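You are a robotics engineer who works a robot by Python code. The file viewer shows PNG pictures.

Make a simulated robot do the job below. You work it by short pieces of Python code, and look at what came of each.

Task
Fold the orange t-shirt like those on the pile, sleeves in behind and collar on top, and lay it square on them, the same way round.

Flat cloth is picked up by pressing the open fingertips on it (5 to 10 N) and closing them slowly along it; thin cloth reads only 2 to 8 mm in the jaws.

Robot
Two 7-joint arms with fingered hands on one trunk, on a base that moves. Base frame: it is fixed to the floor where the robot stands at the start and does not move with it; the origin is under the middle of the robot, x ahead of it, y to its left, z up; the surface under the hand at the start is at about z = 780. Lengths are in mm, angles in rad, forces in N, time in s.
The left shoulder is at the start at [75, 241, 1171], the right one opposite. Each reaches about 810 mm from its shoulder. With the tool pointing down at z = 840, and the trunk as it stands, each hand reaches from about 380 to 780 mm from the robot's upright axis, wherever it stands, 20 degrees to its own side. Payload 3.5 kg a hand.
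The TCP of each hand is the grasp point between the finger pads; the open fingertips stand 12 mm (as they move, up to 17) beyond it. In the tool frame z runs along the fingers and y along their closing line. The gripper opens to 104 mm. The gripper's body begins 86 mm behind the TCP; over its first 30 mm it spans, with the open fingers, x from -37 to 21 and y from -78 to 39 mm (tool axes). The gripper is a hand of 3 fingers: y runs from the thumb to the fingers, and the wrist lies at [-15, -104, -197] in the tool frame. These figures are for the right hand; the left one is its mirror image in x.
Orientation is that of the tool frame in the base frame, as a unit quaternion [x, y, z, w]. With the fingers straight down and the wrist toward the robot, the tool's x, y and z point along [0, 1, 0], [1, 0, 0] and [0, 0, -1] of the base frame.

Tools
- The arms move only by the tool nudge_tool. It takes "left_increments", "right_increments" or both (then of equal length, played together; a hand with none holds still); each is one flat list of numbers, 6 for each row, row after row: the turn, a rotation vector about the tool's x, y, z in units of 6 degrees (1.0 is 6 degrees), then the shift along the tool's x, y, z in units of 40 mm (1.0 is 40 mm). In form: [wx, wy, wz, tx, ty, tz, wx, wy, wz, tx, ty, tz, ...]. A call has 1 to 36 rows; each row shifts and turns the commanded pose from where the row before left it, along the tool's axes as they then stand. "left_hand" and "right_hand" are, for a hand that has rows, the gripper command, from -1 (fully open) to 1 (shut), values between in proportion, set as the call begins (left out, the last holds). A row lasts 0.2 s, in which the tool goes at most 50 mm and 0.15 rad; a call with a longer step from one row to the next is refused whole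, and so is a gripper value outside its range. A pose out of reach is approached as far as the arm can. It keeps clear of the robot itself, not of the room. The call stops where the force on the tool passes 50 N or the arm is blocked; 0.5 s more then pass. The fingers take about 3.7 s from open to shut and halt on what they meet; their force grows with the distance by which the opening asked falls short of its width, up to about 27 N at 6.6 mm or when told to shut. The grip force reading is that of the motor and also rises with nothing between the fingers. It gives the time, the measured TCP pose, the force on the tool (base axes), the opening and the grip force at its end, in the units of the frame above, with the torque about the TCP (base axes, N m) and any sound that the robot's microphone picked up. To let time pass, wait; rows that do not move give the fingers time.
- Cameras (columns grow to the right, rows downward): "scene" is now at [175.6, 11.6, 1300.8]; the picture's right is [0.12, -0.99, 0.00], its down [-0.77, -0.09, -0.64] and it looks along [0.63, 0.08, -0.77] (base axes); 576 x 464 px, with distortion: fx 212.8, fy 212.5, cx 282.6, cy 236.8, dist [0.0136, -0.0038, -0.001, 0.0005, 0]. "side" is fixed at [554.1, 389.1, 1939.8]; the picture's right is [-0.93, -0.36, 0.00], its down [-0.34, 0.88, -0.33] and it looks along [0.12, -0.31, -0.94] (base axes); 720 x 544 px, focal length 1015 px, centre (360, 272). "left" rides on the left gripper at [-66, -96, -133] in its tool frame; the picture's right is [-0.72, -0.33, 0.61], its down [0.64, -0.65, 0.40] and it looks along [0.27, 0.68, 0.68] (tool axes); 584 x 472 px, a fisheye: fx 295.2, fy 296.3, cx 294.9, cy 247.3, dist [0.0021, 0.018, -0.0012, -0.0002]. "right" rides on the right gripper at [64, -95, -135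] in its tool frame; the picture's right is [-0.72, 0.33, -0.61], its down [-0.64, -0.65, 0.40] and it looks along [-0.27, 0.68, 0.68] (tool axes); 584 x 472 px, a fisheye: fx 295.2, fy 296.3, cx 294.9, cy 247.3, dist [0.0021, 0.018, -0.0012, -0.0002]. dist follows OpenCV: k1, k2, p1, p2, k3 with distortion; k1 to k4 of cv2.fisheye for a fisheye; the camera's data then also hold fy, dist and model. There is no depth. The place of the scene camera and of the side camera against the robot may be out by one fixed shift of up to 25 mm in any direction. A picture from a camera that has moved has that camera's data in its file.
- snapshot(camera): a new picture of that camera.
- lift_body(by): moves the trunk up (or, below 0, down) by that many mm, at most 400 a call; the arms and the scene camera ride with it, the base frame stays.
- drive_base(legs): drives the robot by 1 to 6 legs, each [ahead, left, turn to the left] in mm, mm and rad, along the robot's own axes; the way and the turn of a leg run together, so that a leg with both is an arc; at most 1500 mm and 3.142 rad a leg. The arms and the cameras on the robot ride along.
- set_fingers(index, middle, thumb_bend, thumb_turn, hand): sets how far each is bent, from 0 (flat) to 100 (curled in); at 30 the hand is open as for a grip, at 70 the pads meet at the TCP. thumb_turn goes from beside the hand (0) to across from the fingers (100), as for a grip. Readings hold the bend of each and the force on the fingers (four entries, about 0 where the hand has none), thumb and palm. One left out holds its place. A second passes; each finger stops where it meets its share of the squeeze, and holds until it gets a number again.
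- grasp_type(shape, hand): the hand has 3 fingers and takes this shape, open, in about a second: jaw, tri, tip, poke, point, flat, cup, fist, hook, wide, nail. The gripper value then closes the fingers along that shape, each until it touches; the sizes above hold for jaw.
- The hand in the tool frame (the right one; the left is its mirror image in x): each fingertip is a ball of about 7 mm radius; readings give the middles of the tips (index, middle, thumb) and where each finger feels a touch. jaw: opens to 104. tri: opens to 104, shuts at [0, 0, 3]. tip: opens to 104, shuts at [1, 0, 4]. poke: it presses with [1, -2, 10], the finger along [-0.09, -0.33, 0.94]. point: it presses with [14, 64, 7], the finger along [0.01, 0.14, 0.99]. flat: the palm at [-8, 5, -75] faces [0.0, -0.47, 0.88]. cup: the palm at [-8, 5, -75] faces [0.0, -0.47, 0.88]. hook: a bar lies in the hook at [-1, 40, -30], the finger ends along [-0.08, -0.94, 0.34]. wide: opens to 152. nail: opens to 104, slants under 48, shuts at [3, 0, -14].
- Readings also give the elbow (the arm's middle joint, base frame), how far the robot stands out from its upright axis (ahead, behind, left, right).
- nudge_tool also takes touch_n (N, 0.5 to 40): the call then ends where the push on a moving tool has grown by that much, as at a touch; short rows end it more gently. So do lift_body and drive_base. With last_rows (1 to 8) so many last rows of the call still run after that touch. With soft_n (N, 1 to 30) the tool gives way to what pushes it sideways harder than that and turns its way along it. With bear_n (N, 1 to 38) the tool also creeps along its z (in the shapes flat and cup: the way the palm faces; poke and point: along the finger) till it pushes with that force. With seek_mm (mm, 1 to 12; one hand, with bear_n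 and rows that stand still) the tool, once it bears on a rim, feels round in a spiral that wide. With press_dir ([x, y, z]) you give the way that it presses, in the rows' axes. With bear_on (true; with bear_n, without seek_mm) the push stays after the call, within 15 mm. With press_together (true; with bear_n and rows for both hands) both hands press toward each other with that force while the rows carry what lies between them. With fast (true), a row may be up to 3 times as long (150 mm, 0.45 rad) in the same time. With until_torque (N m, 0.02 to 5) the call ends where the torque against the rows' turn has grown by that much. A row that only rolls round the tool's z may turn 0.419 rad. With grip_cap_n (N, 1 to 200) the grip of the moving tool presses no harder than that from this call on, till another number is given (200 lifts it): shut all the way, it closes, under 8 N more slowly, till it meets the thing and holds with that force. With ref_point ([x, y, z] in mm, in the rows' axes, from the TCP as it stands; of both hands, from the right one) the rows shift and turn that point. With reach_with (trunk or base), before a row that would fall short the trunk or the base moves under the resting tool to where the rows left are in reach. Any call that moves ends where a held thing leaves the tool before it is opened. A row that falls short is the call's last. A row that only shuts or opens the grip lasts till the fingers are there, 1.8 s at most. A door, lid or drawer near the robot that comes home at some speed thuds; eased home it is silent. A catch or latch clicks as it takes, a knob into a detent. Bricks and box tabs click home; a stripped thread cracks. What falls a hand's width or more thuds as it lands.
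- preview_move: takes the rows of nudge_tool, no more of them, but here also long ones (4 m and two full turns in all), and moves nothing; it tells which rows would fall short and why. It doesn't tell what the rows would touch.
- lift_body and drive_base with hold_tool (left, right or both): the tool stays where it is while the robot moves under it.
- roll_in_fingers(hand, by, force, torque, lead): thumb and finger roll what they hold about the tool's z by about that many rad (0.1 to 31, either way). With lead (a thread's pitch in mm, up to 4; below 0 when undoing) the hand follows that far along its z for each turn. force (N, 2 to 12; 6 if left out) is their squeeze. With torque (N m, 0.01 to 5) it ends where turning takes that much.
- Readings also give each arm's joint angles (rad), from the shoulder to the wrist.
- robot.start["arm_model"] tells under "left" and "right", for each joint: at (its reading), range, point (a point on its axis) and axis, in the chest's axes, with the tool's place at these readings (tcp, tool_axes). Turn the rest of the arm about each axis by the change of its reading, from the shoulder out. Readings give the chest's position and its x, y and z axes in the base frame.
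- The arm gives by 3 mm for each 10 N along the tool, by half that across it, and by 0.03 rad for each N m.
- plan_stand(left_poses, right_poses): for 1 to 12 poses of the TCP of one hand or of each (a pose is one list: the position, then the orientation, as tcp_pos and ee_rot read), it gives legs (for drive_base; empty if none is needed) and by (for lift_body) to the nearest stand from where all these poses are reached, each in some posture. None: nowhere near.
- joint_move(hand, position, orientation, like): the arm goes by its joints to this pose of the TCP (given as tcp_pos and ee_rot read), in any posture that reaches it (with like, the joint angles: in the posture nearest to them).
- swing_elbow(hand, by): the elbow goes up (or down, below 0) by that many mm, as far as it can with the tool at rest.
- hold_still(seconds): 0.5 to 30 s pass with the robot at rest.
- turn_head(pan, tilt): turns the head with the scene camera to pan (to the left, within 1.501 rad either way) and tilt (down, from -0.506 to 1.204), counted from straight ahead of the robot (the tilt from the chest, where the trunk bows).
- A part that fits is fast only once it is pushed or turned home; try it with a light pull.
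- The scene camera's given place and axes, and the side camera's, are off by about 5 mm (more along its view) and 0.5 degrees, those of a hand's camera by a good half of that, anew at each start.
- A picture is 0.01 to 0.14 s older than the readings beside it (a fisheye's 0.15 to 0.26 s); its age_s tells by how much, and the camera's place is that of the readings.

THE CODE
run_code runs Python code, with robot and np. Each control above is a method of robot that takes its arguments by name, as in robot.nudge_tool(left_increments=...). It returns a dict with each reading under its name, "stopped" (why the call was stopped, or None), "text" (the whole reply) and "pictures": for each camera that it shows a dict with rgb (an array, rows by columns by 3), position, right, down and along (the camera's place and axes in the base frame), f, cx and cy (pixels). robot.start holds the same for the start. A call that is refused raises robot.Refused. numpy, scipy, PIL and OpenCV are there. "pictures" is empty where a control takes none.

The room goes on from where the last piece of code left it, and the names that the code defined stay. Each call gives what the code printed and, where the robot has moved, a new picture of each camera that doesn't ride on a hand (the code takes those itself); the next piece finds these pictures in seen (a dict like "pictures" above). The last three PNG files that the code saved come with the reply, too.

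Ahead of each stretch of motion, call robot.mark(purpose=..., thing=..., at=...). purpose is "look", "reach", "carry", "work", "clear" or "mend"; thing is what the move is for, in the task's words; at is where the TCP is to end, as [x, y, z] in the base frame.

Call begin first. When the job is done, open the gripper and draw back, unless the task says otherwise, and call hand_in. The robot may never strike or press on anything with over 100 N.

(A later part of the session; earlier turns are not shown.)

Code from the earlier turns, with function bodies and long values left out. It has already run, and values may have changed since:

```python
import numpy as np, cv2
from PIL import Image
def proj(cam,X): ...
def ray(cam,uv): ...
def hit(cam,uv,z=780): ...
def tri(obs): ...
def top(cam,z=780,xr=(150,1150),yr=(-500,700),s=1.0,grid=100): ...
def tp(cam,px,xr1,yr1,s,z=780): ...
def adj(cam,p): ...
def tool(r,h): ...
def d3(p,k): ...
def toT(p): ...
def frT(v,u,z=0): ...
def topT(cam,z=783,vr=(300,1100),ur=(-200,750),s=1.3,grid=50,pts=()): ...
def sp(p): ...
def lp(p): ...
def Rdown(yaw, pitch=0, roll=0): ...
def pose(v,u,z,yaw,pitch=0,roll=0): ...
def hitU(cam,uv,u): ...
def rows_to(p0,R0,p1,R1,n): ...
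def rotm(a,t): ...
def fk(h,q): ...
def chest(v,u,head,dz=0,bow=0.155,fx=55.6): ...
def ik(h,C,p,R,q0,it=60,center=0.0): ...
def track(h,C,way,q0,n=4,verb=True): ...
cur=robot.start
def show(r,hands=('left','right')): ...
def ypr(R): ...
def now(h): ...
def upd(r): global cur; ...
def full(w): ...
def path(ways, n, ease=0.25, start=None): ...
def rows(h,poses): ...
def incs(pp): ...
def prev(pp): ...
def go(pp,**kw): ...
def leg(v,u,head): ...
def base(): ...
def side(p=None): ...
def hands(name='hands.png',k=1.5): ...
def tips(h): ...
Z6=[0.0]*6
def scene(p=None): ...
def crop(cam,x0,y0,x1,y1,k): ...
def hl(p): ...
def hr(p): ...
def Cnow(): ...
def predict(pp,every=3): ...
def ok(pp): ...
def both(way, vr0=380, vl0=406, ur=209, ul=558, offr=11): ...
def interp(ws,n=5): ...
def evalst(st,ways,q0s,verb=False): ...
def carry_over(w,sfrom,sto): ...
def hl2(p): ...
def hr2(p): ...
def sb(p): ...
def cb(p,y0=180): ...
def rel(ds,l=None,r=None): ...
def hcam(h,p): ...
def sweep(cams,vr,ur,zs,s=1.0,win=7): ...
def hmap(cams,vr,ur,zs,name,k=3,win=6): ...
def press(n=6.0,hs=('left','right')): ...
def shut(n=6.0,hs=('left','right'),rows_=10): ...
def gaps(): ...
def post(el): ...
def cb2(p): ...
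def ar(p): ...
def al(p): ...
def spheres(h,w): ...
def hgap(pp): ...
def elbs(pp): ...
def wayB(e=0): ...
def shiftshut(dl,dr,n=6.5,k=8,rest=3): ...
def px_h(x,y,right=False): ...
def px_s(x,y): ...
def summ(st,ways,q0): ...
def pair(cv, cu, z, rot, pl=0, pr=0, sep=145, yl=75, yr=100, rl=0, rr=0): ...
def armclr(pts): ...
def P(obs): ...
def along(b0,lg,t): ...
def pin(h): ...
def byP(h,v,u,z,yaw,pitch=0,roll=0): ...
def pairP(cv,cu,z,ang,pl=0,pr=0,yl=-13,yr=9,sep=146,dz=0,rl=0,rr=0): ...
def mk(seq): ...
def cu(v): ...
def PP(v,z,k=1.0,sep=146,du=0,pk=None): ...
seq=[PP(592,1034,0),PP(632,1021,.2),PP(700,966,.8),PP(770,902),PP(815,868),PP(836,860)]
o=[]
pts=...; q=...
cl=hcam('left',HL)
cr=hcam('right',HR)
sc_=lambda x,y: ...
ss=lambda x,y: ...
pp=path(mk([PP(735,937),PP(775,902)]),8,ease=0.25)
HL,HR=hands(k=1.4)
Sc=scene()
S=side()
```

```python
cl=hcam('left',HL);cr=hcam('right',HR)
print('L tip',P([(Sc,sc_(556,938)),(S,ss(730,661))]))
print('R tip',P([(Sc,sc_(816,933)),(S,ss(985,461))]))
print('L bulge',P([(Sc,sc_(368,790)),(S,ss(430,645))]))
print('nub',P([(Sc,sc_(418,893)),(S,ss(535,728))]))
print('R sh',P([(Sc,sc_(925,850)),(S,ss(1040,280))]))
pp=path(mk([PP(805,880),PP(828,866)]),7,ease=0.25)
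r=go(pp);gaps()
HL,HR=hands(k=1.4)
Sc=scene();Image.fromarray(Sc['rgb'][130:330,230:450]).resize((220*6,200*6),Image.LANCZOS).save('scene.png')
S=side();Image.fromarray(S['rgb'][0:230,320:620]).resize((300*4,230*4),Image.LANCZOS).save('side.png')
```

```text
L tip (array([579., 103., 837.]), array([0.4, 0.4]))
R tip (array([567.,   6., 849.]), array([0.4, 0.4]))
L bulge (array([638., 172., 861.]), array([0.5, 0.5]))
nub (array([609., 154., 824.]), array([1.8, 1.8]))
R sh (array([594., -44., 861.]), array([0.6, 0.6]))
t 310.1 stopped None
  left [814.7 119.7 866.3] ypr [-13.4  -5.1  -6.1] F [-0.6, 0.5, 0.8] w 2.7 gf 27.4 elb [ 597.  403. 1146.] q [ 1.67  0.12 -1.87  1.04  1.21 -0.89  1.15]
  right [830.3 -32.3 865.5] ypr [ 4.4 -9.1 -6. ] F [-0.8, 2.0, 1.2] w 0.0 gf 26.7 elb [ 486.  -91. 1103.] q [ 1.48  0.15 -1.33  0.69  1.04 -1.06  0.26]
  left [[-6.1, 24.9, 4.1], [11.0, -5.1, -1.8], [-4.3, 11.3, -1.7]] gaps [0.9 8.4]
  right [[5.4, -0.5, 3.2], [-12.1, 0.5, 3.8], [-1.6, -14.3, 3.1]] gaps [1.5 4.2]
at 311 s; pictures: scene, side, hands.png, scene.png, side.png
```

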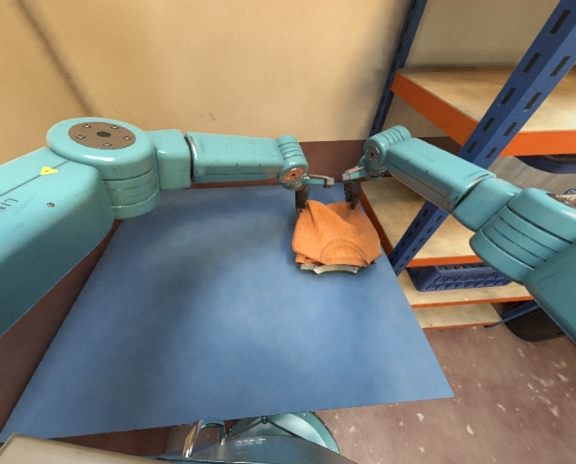

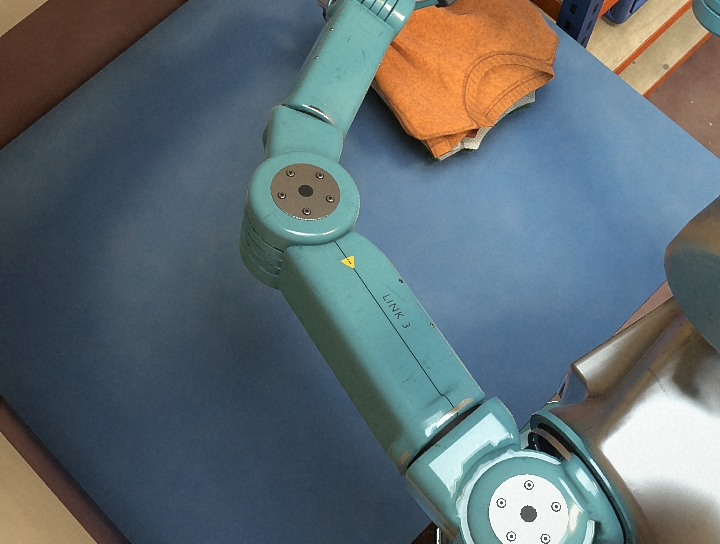

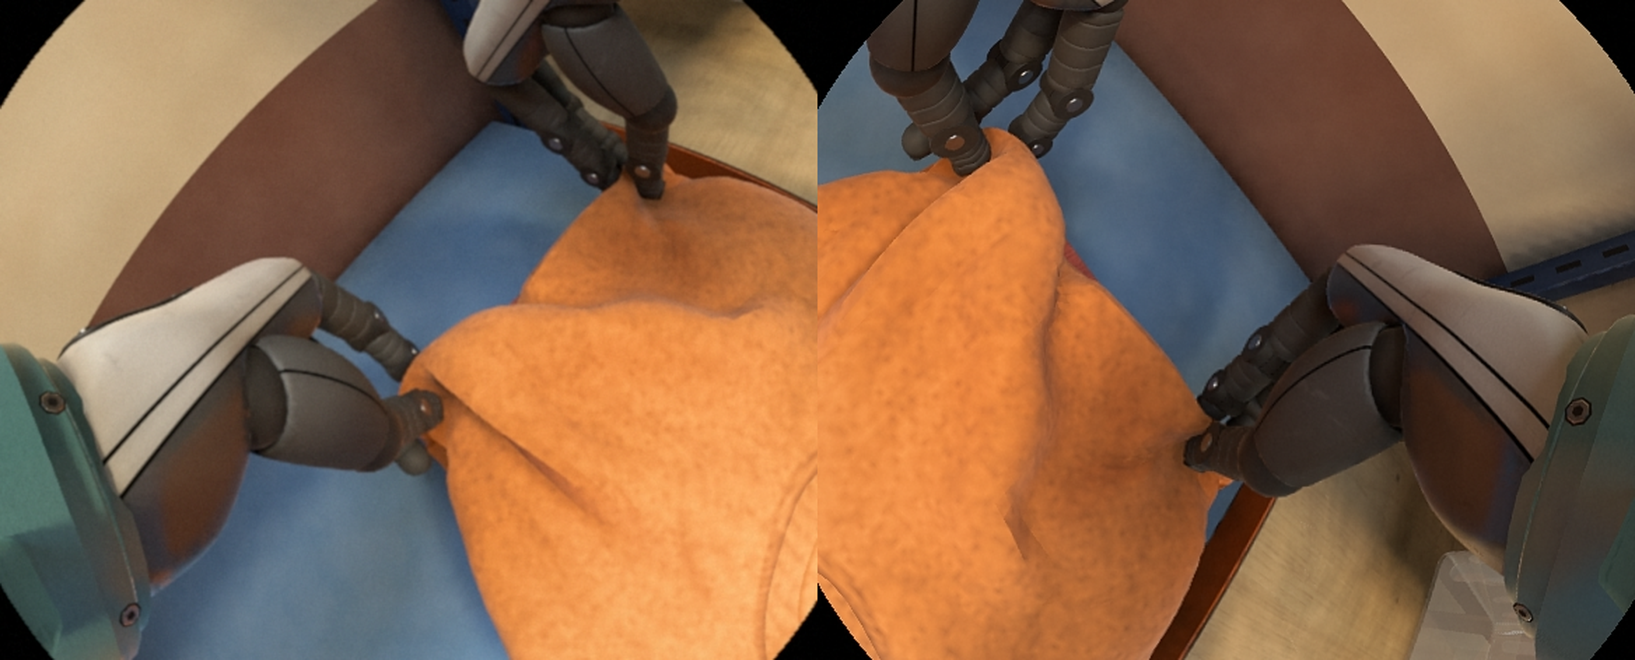

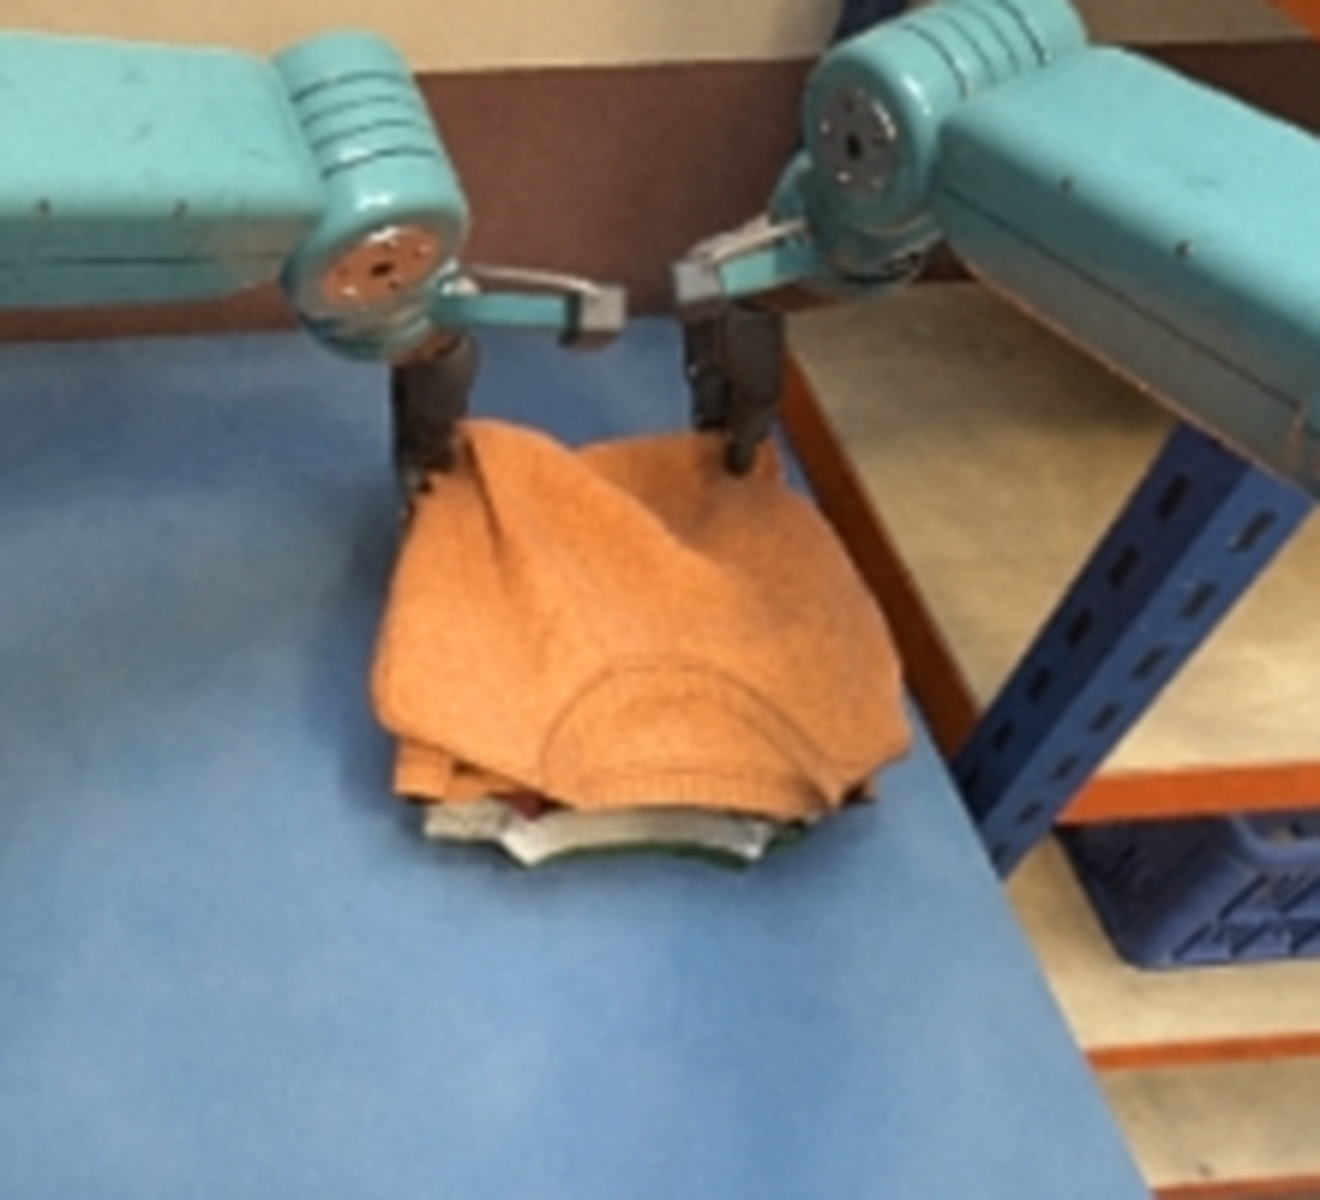

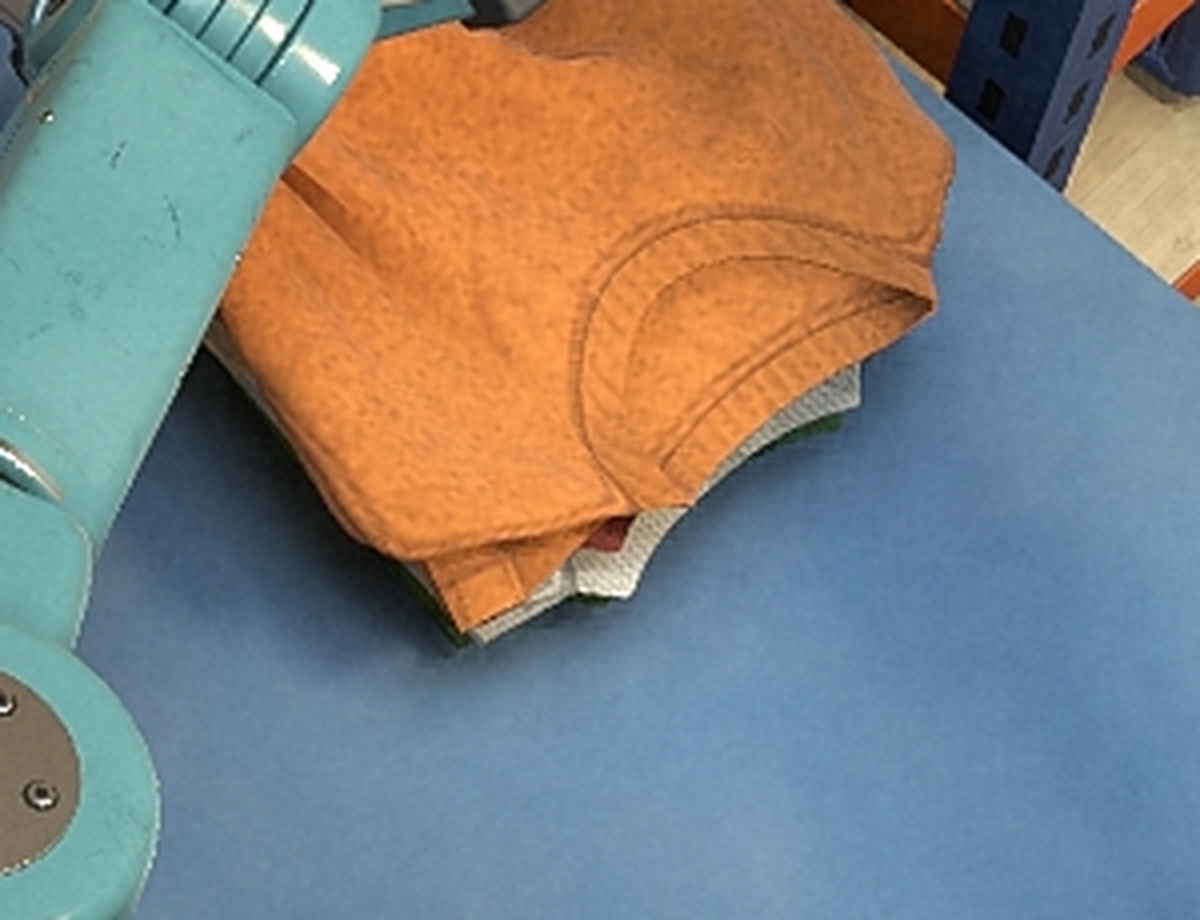

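```python
cl=hcam('left',HL);cr=hcam('right',HR)
print('L tip',P([(Sc,sc_(582,810)),(S,ss(695,505))]))
print('R tip',P([(Sc,sc_(832,815)),(S,ss(936,310))]))
print('L bulge',P([(Sc,sc_(380,718)),(S,ss(385,555))]))
print('hem corner',P([(Sc,sc_(395,795)),(S,ss(465,630))]))
print('R sh',P([(Sc,sc_(912,750)),(S,ss(955,165))]))
print('ridge top',P([(Sc,sc_(490,420)),(cl,px_h(490,310)),(cr,px_h(1040,170,1))]))
print(pin('left').round(0),pin('right').round(0))
a=topT(S,z=855,vr=(580,900),ur=(-110,210),s=2.6,grid=20);b=topT(Sc,z=855,vr=(580,900),ur=(-110,210),s=2.6,grid=20)
Image.fromarray(np.hstack([a,b])).save('top.png')
a=topT(cl,z=855,vr=(640,900),ur=(-110,210),s=2.6,grid=20);b=topT(cr,z=855,vr=(640,900),ur=(-110,210),s=2.6,grid=20)
Image.fromarray(np.hstack([a,b])).save('top2.png')
```

```text
L tip (array([610.,  93., 881.]), array([0.4, 0.4]))
R tip (array([605.,  -7., 873.]), array([0.8, 0.8]))
L bulge (array([664., 165., 874.]), array([1.1, 1.1]))
hem corner (array([634., 161., 862.]), array([0.6, 0.6]))
R sh (array([636., -52., 867.]), array([0., 0.]))
ridge top (array([818.,  81., 895.]), array([13.5, 15.2,  3.7]))
[831. 111. 865.] [824. -35. 867.]
at 311 s; pictures: top.png, top2.png
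```

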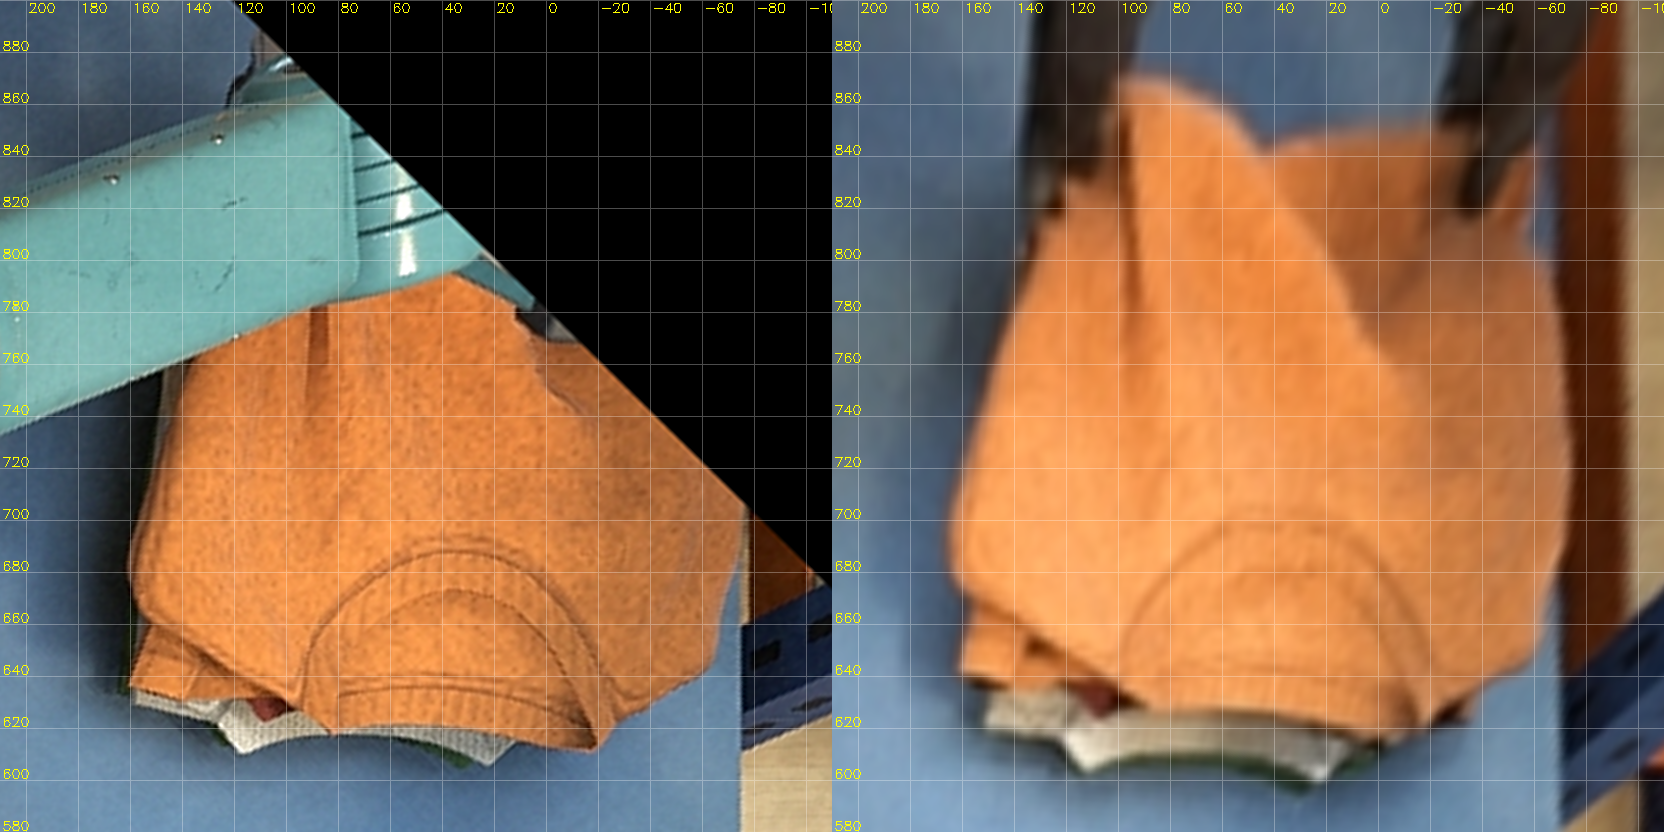

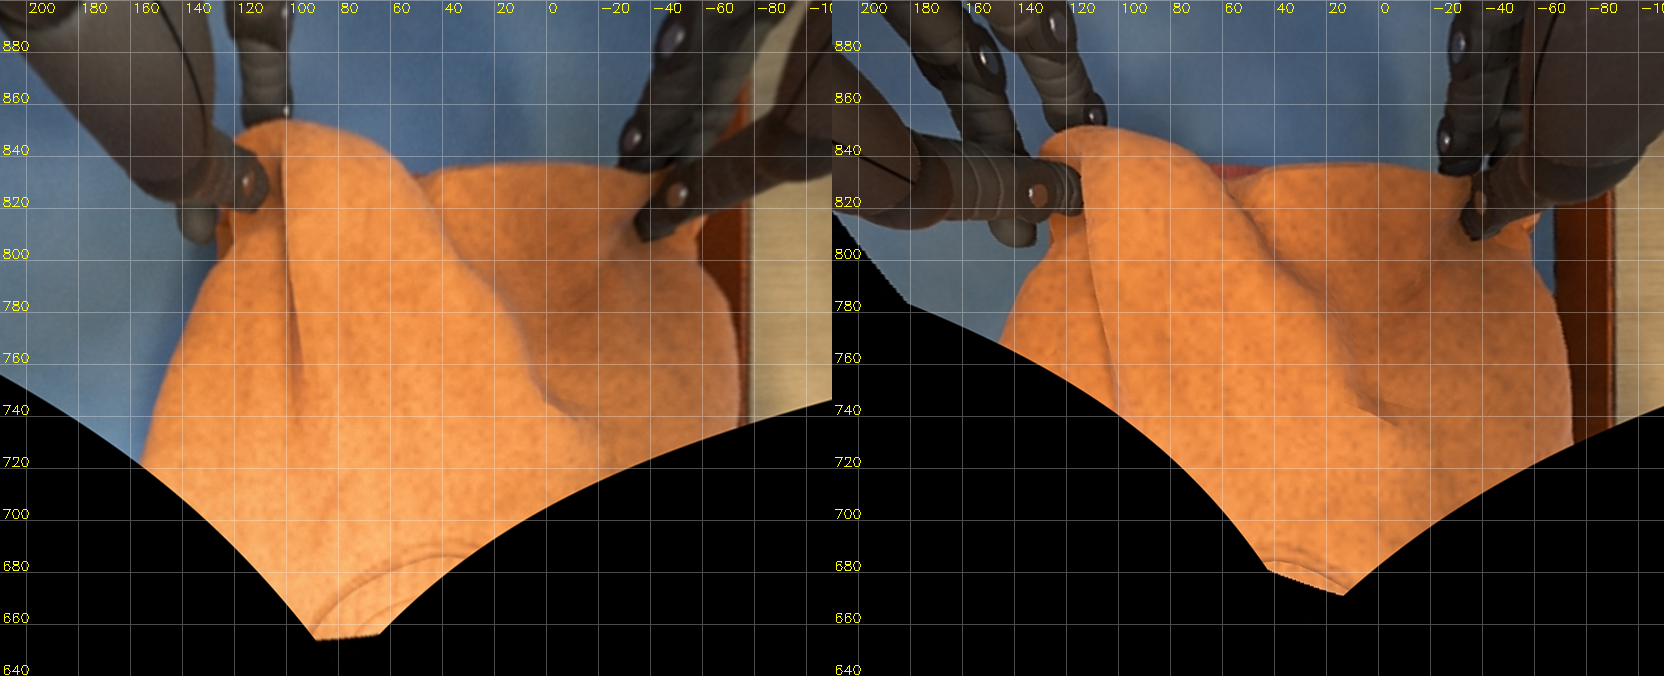

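```python
robot.mark(purpose='clear',thing='orange t-shirt',at=[float(x) for x in frT(690,-30,960)])
r=upd(robot.nudge_tool(left_increments=Z6*6,right_increments=Z6*6,left_hand=0.05,right_hand=0.15));show(r)
pp=path({'left':[(815,135,905,-14,-4,-6),(760,150,955,-14,10,-3),(640,150,965,-14,30,0)],
         'right':[(828,-36,905,5,-7,-6),(765,-36,955,7,10,-4),(640,-36,965,9,30,0)]},14)
prev(pp);elbs(pp);print(hgap(pp))
q=np.array(cur['right_joint angles']);o=[]
for a in pp['right']:
    q,e,er,pts=ik('right',Cnow(),frT(*a[:3]),Rdown(*a[3:]),q);o.append(int(armclr(pts)))
print(o)
```

```text
t 313.0 stopped None
  left [815.4 119.6 866.4] ypr [-13.4  -5.1  -6.1] F [-0.3, 0.4, 0.5] w 46.9 gf 0.1 elb [ 597.  403. 1146.] q [ 1.67  0.12 -1.87  1.04  1.21 -0.89  1.15]
  right [830.3 -32.6 864.8] ypr [ 4.2 -9.1 -6. ] F [-1.1, 1.3, 0.3] w 44.5 gf 0.0 elb [ 486.  -92. 1103.] q [ 1.48  0.15 -1.33  0.69  1.04 -1.06  0.26]
left_increments max step 23.5 mm 4.8 deg
right_increments max step 25.0 mm 5.6 deg
every row is in reach
left ik err 0 max elbow u 473 post 545 min z 1150 end [ 599.  422. 1204.] [ 1.88  0.18 -2.03  2.23  0.41 -1.77  2.15]
right ik err 0 max elbow u -94 post 170 min z 1085 end [ 276. -295. 1086.] [ 1.09  1.12 -1.21  2.35  0.2  -0.9   1.19]
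11.83107187657287
[76, 72, 66, 60, 58, 65, 79, 93, 110, 132, 157, 179, 194, 202]
at 313 s; pictures: scene, side
```

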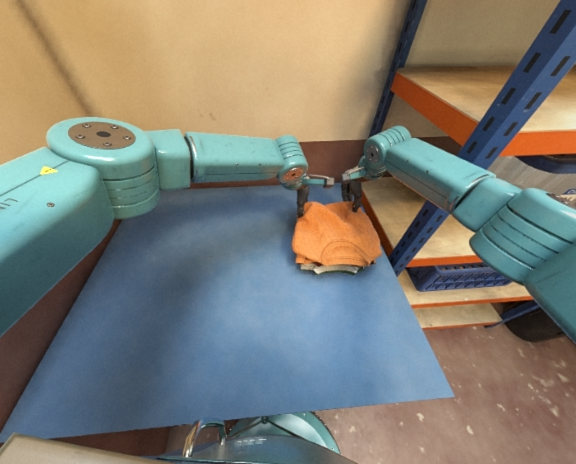

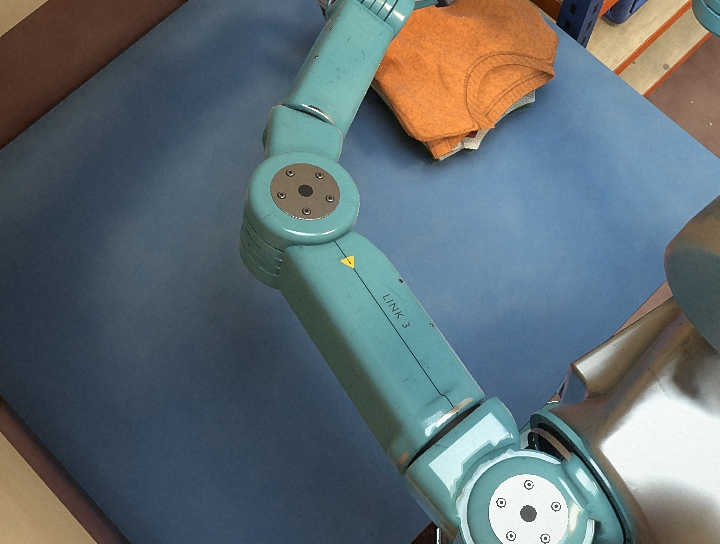

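```python
pp=path({'left':[(815,132,908,-14,-4,-6),(760,150,955,-14,8,-4),(660,150,965,-14,24,0)],
         'right':[(828,-32,908,4,-8,-6),(765,-27,955,5,6,-6),(660,-30,965,8,24,0)]},13)
prev(pp);print(hgap(pp))
r=go(pp)
HL,HR=hands(k=1.4)
Sc=scene();Image.fromarray(Sc['rgb'][130:330,230:450]).resize((220*6,200*6),Image.LANCZOS).save('scene.png')
S=side();Image.fromarray(S['rgb'][0:230,300:620]).resize((320*4,230*4),Image.LANCZOS).save('side.png')
```

```text
left_increments max step 23.4 mm 4.0 deg
right_increments max step 24.9 mm 4.7 deg
every row is in reach
10.517689394401991
t 316.1 stopped None
  left [660.4 150.1 966.2] ypr [-14.   24.1  -0.3] F [1.4, 0.2, -0.7] w 46.9 gf 0.0 elb [ 599.  442. 1216.] q [ 1.92  0.24 -1.99  2.17  0.52 -1.6   2.07]
  right [660.1 -30.2 965.6] ypr [ 8.3 24.1 -0.3] F [0.5, 1.1, -0.1] w 44.5 gf 0.1 elb [ 311. -286. 1097.] q [ 1.26  1.02 -1.3   2.26  0.4  -0.98  1.11]
at 316 s; pictures: scene, side, hands.png, scene.png, side.png
```

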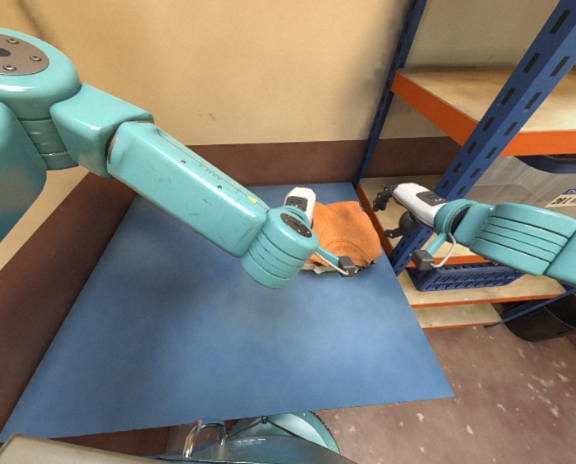

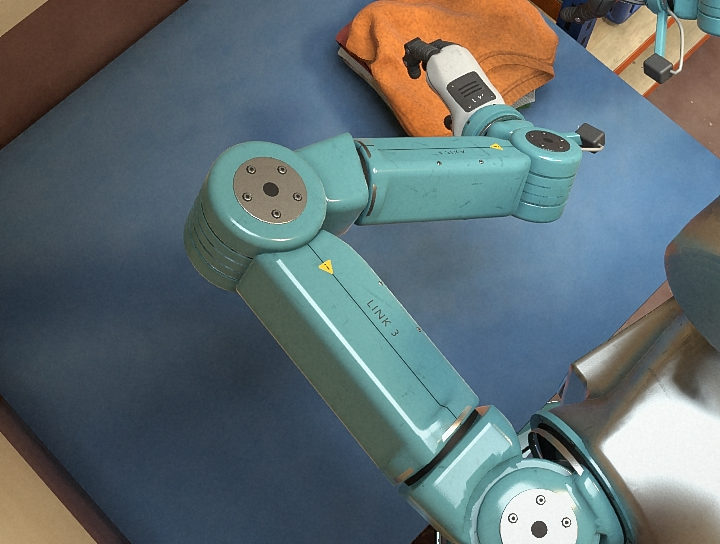

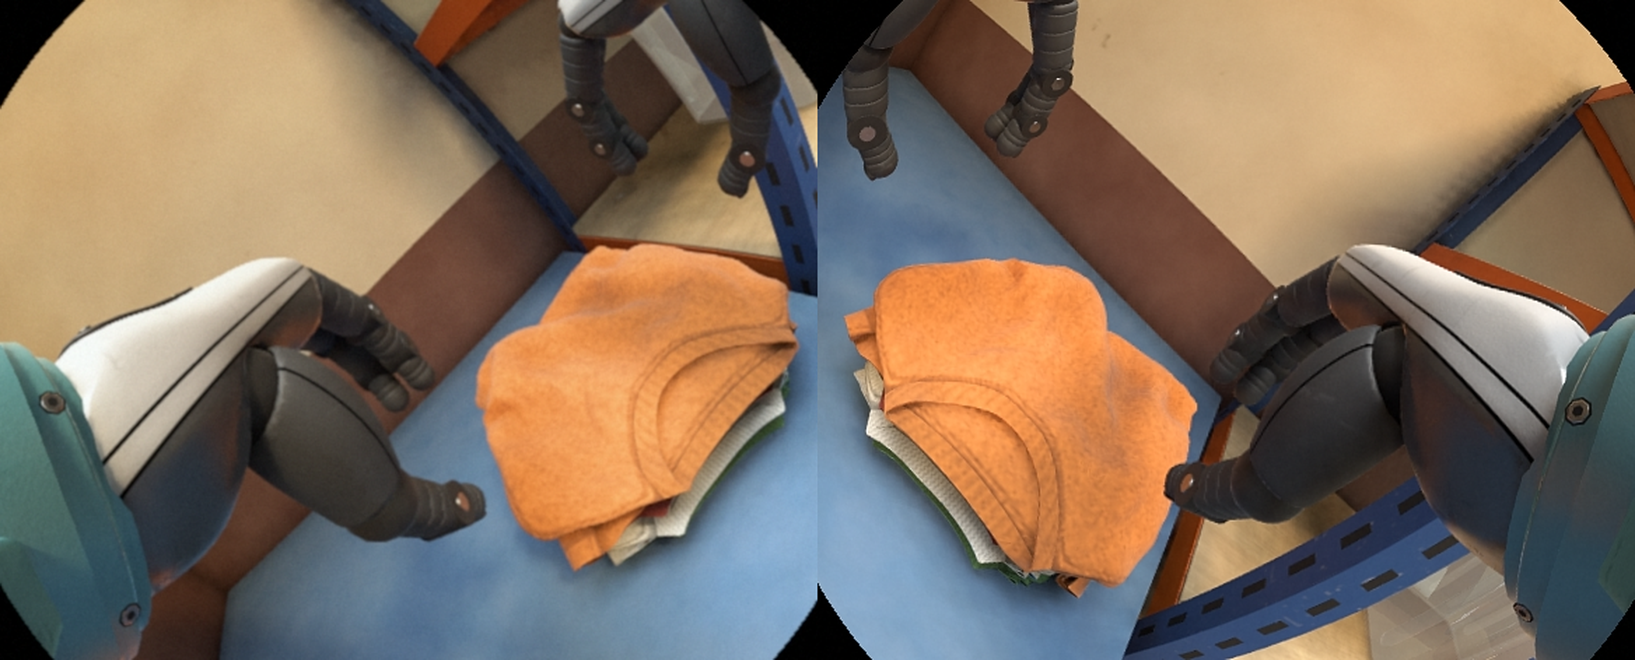

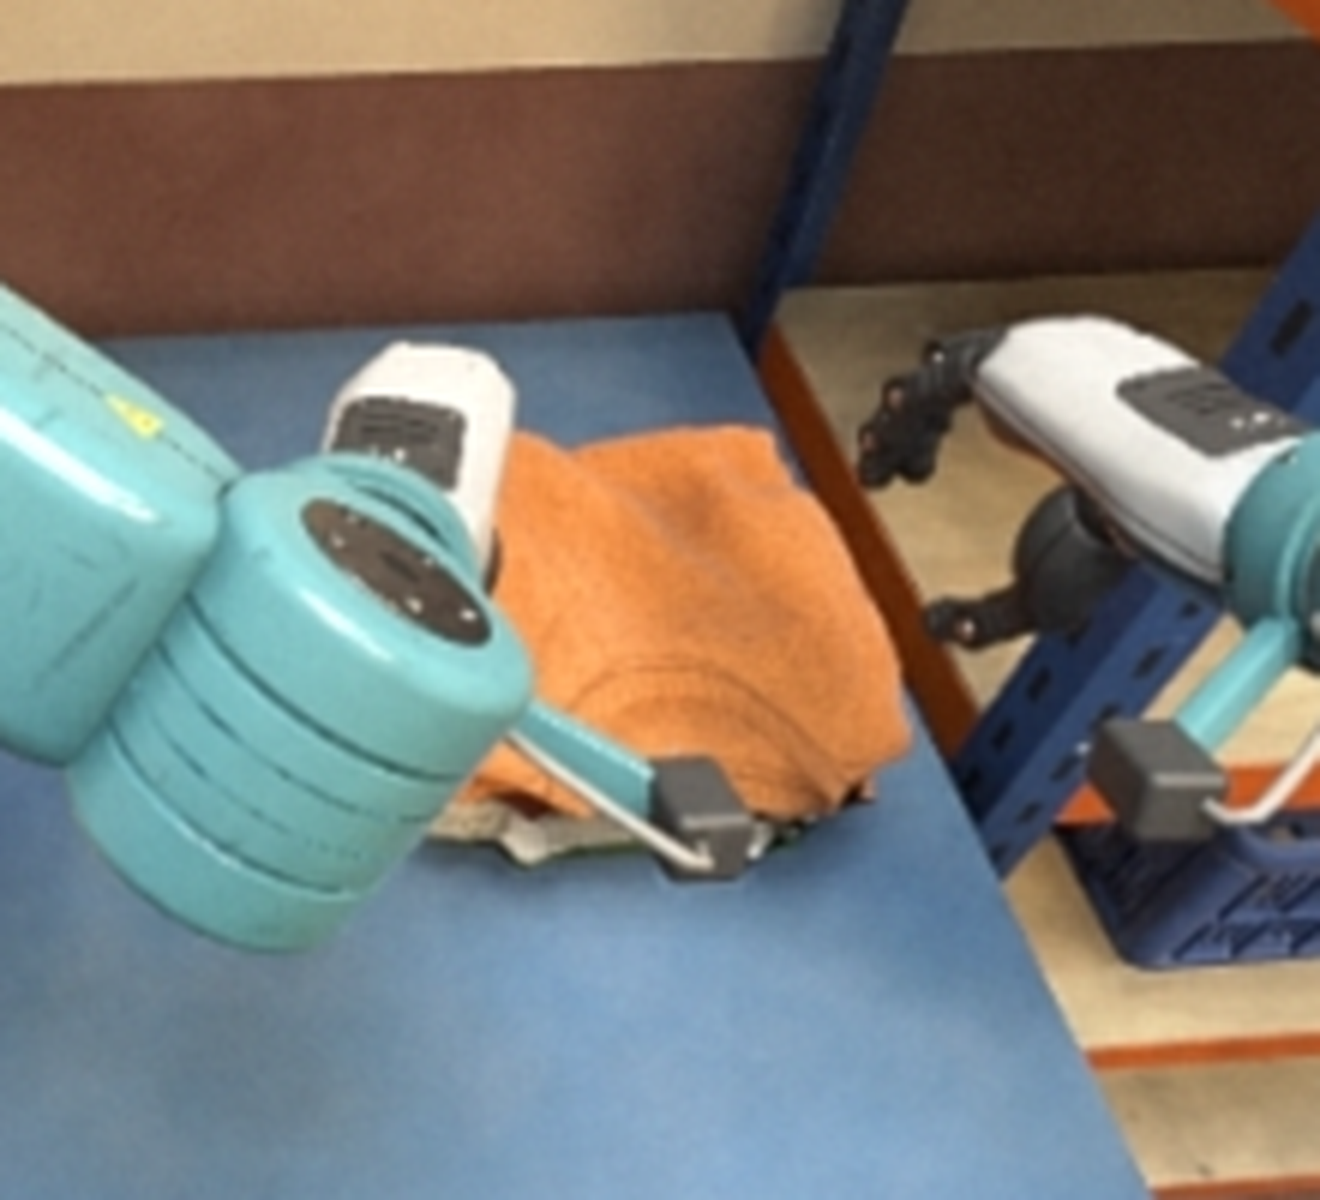

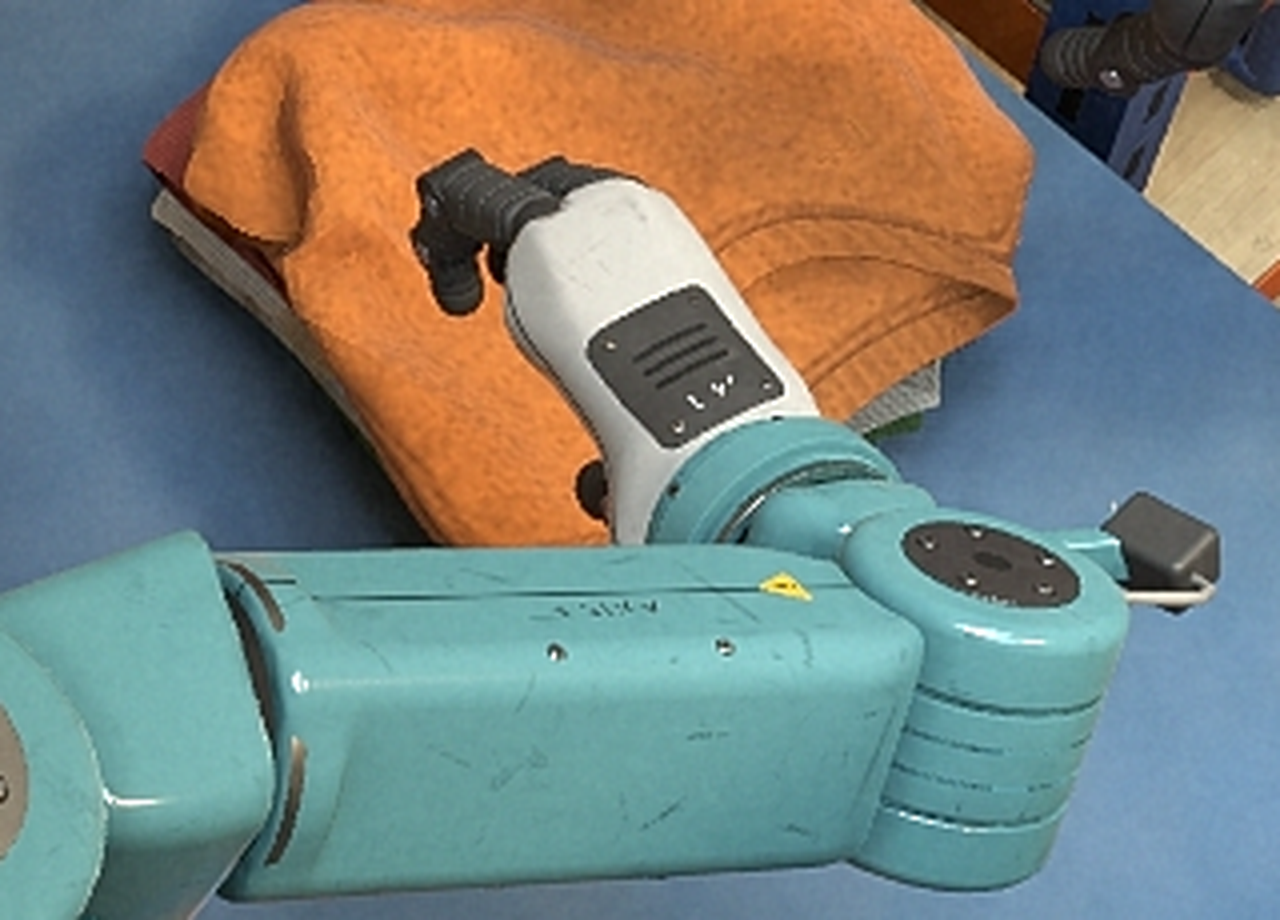

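```python
cl=hcam('left',HL);cr=hcam('right',HR)
print(toT(cl['position']).round(0),toT(cr['position']).round(0))
H,Q=hmap([cl,cr],(590,870),(-90,190),np.arange(830,915,1.5),'h.png',win=8)
ims=[topT(c,z=868,vr=(580,890),ur=(-100,200),s=2.1,grid=20) for c in (cl,cr,S)]
Image.fromarray(np.hstack(ims)).save('top.png')
for n,a,b in [('L tip',(685,490),(884,413)),('R tip',(795,345),(1033,572)),('L seam end',(672,497),(884,388)),('L sh',(540,540),(880,285)),('R sh',(785,285),(1118,586)),('hem L',(575,570),(845,317)),('far R',(595,250),(1195,408)),('collar low',(657,357),(1010,400))]:
    print(n,P([(cl,px_h(*a)),(cr,px_h(*b,1))]))
```

```text
[ 509.  121. 1051.] [ 509.   13. 1048.]
L tip (array([615.,  86., 857.]), array([0.9, 0.9]))
R tip (array([617., -23., 845.]), array([0.5, 0.5]))
L seam end (array([617.,  94., 865.]), array([1.7, 1.7]))
L sh (array([663., 159., 859.]), array([0.7, 0.7]))
R sh (array([650., -71., 838.]), array([1., 1.]))
hem L (array([638., 156., 845.]), array([0.3, 0.3]))
far R (array([853., -62., 853.]), array([2.2, 2.2]))
collar low (array([657.,  44., 892.]), array([2.2, 2.2]))
at 316 s; pictures: h.png, top.png
```

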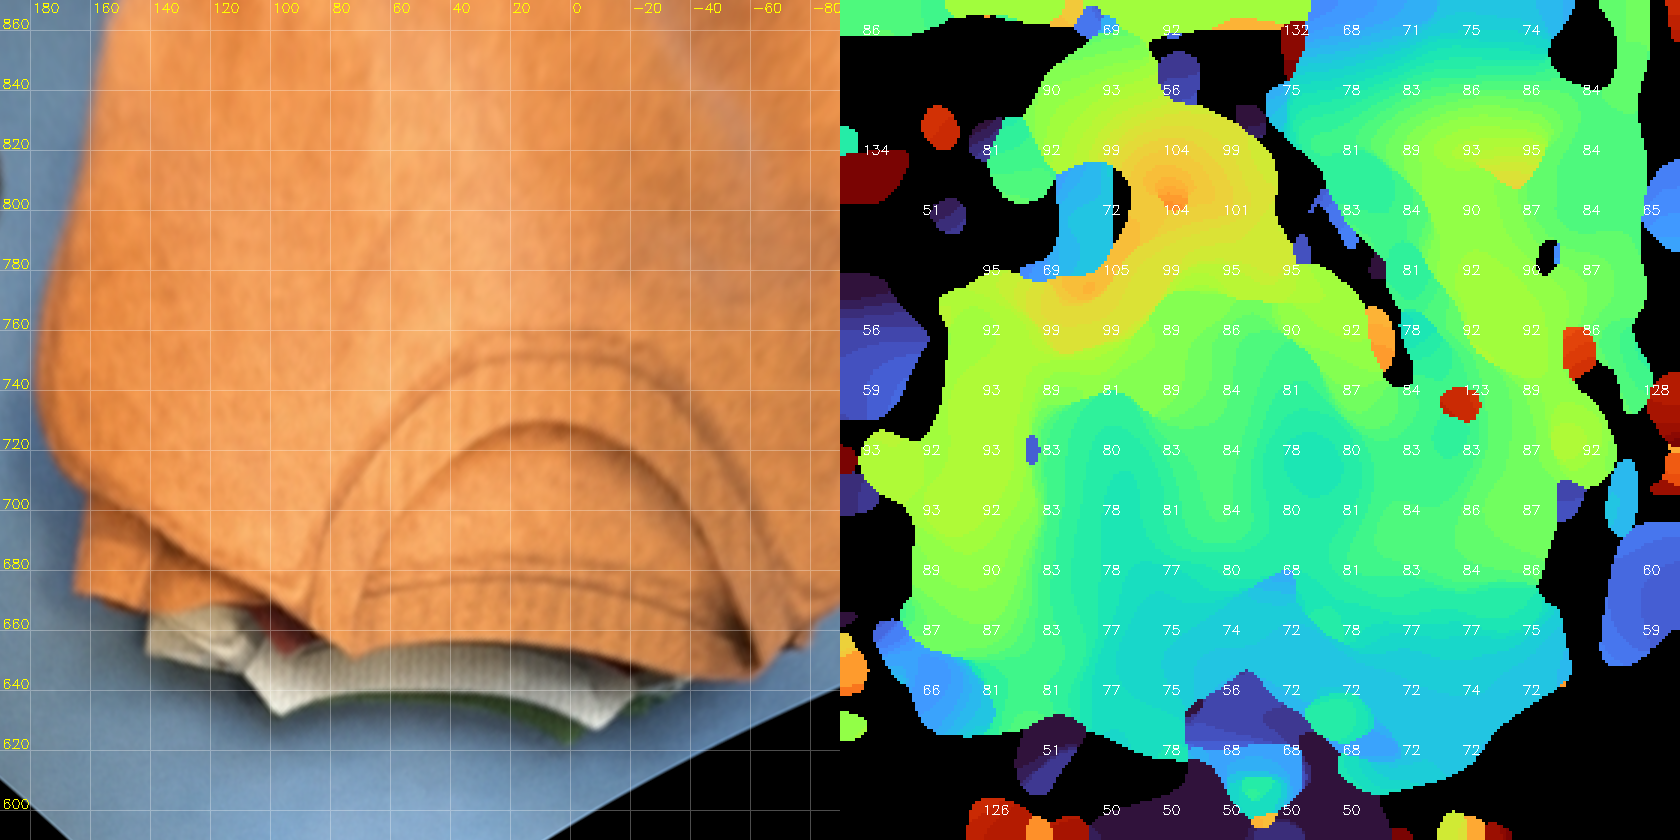

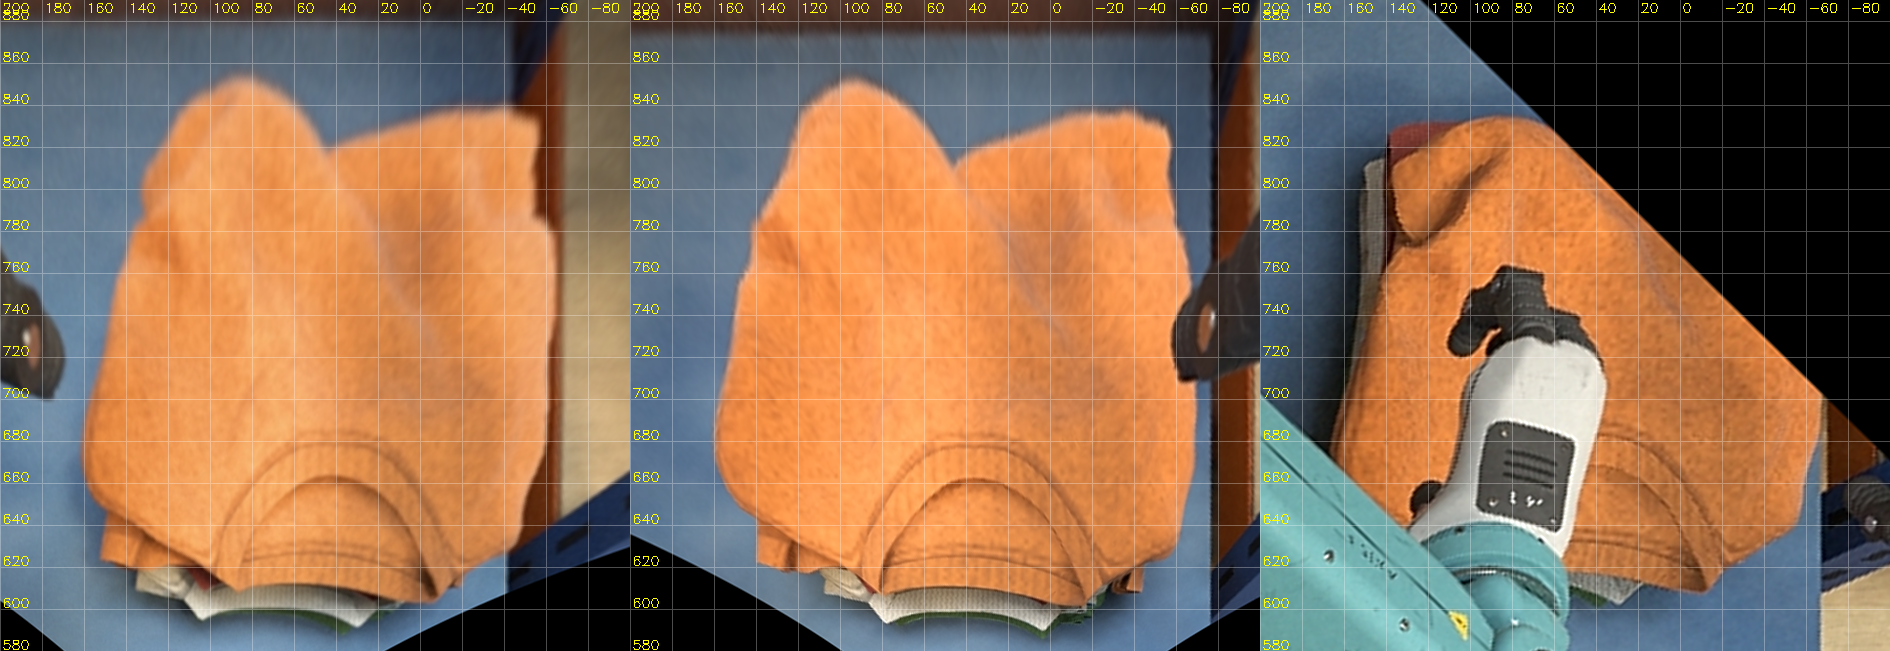

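```python
for yaw,pit in [(-25,45),(-35,45),(-25,38),(-15,45)]:
    a=np.radians(yaw);d=np.array([np.cos(a),np.sin(a)]);c=np.array([630,94])
    pp=path({'left':[(*(c-42*d+[5,10]),915,yaw,pit-6,0),(*(c-40*d),860,yaw,pit,0),(*c,857,yaw,pit,0)],'right':[(645,-36,962,10,26,0),(625,-45,955,14,30,0),(625,-45,955,14,30,0.01)]},12)
    print(yaw,pit,hgap(pp).round(0));prev(pp);elbs(pp)
```

```text
-25 45 63.0
left_increments max step 22.0 mm 4.6 deg
right_increments max step 9.2 mm 2.4 deg
every row is in reach
left ik err 0 max elbow u 438 post 489 min z 1105 end [ 578.  352. 1114.] [ 1.61 -0.09 -2.4   1.89 -0.09 -1.78  2.35]
right ik err 0 max elbow u -287 post 340 min z 1097 end [ 252. -305. 1103.] [ 1.11  1.22 -1.29  2.35  0.19 -0.71  1.19]
-35 45 66.0
left_increments max step 25.2 mm 6.4 deg
right_increments max step 10.9 mm 2.7 deg
every row is in reach
left ik err 0 max elbow u 443 post 530 min z 1106 end [ 589.  392. 1113.] [ 1.6   0.05 -2.4   1.95 -0.31 -1.61  2.28]
right ik err 0 max elbow u -287 post 340 min z 1097 end [ 251. -305. 1103.] [ 1.11  1.22 -1.29  2.35  0.19 -0.71  1.19]
-25 38 62.0
left_increments max step 22.0 mm 3.5 deg
right_increments max step 9.2 mm 2.4 deg
every row is in reach
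left ik err 0 max elbow u 439 post 500 min z 1118 end [ 584.  364. 1126.] [ 1.64 -0.04 -2.33  1.94  0.   -1.68  2.29]
right ik err 0 max elbow u -287 post 340 min z 1097 end [ 252. -305. 1103.] [ 1.11  1.22 -1.29  2.35  0.19 -0.71  1.19]
-15 45 59.0
left_increments max step 22.5 mm 3.3 deg
right_increments max step 9.7 mm 2.5 deg
left hand would fall short: row 5, 6, 7, 8, 9 (row 5: the arm would meet the robot's body; short by 4.0 mm and 0.017 rad; another posture of the arm reaches the last pose; with reach_with the robot looks for a place from which the rows are in reach)
left ik err 2 max elbow u 434 post 426 min z 1139 end [ 547.  284. 1145.] [ 1.72 -0.34 -2.51  1.81  0.32 -1.86  2.61]
right ik err 0 max elbow u -287 post 340 min z 1097 end [ 252. -305. 1103.] [ 1.11  1.22 -1.29  2.35  0.19 -0.71  1.19]
at 316 s; pictures: scene, side
```

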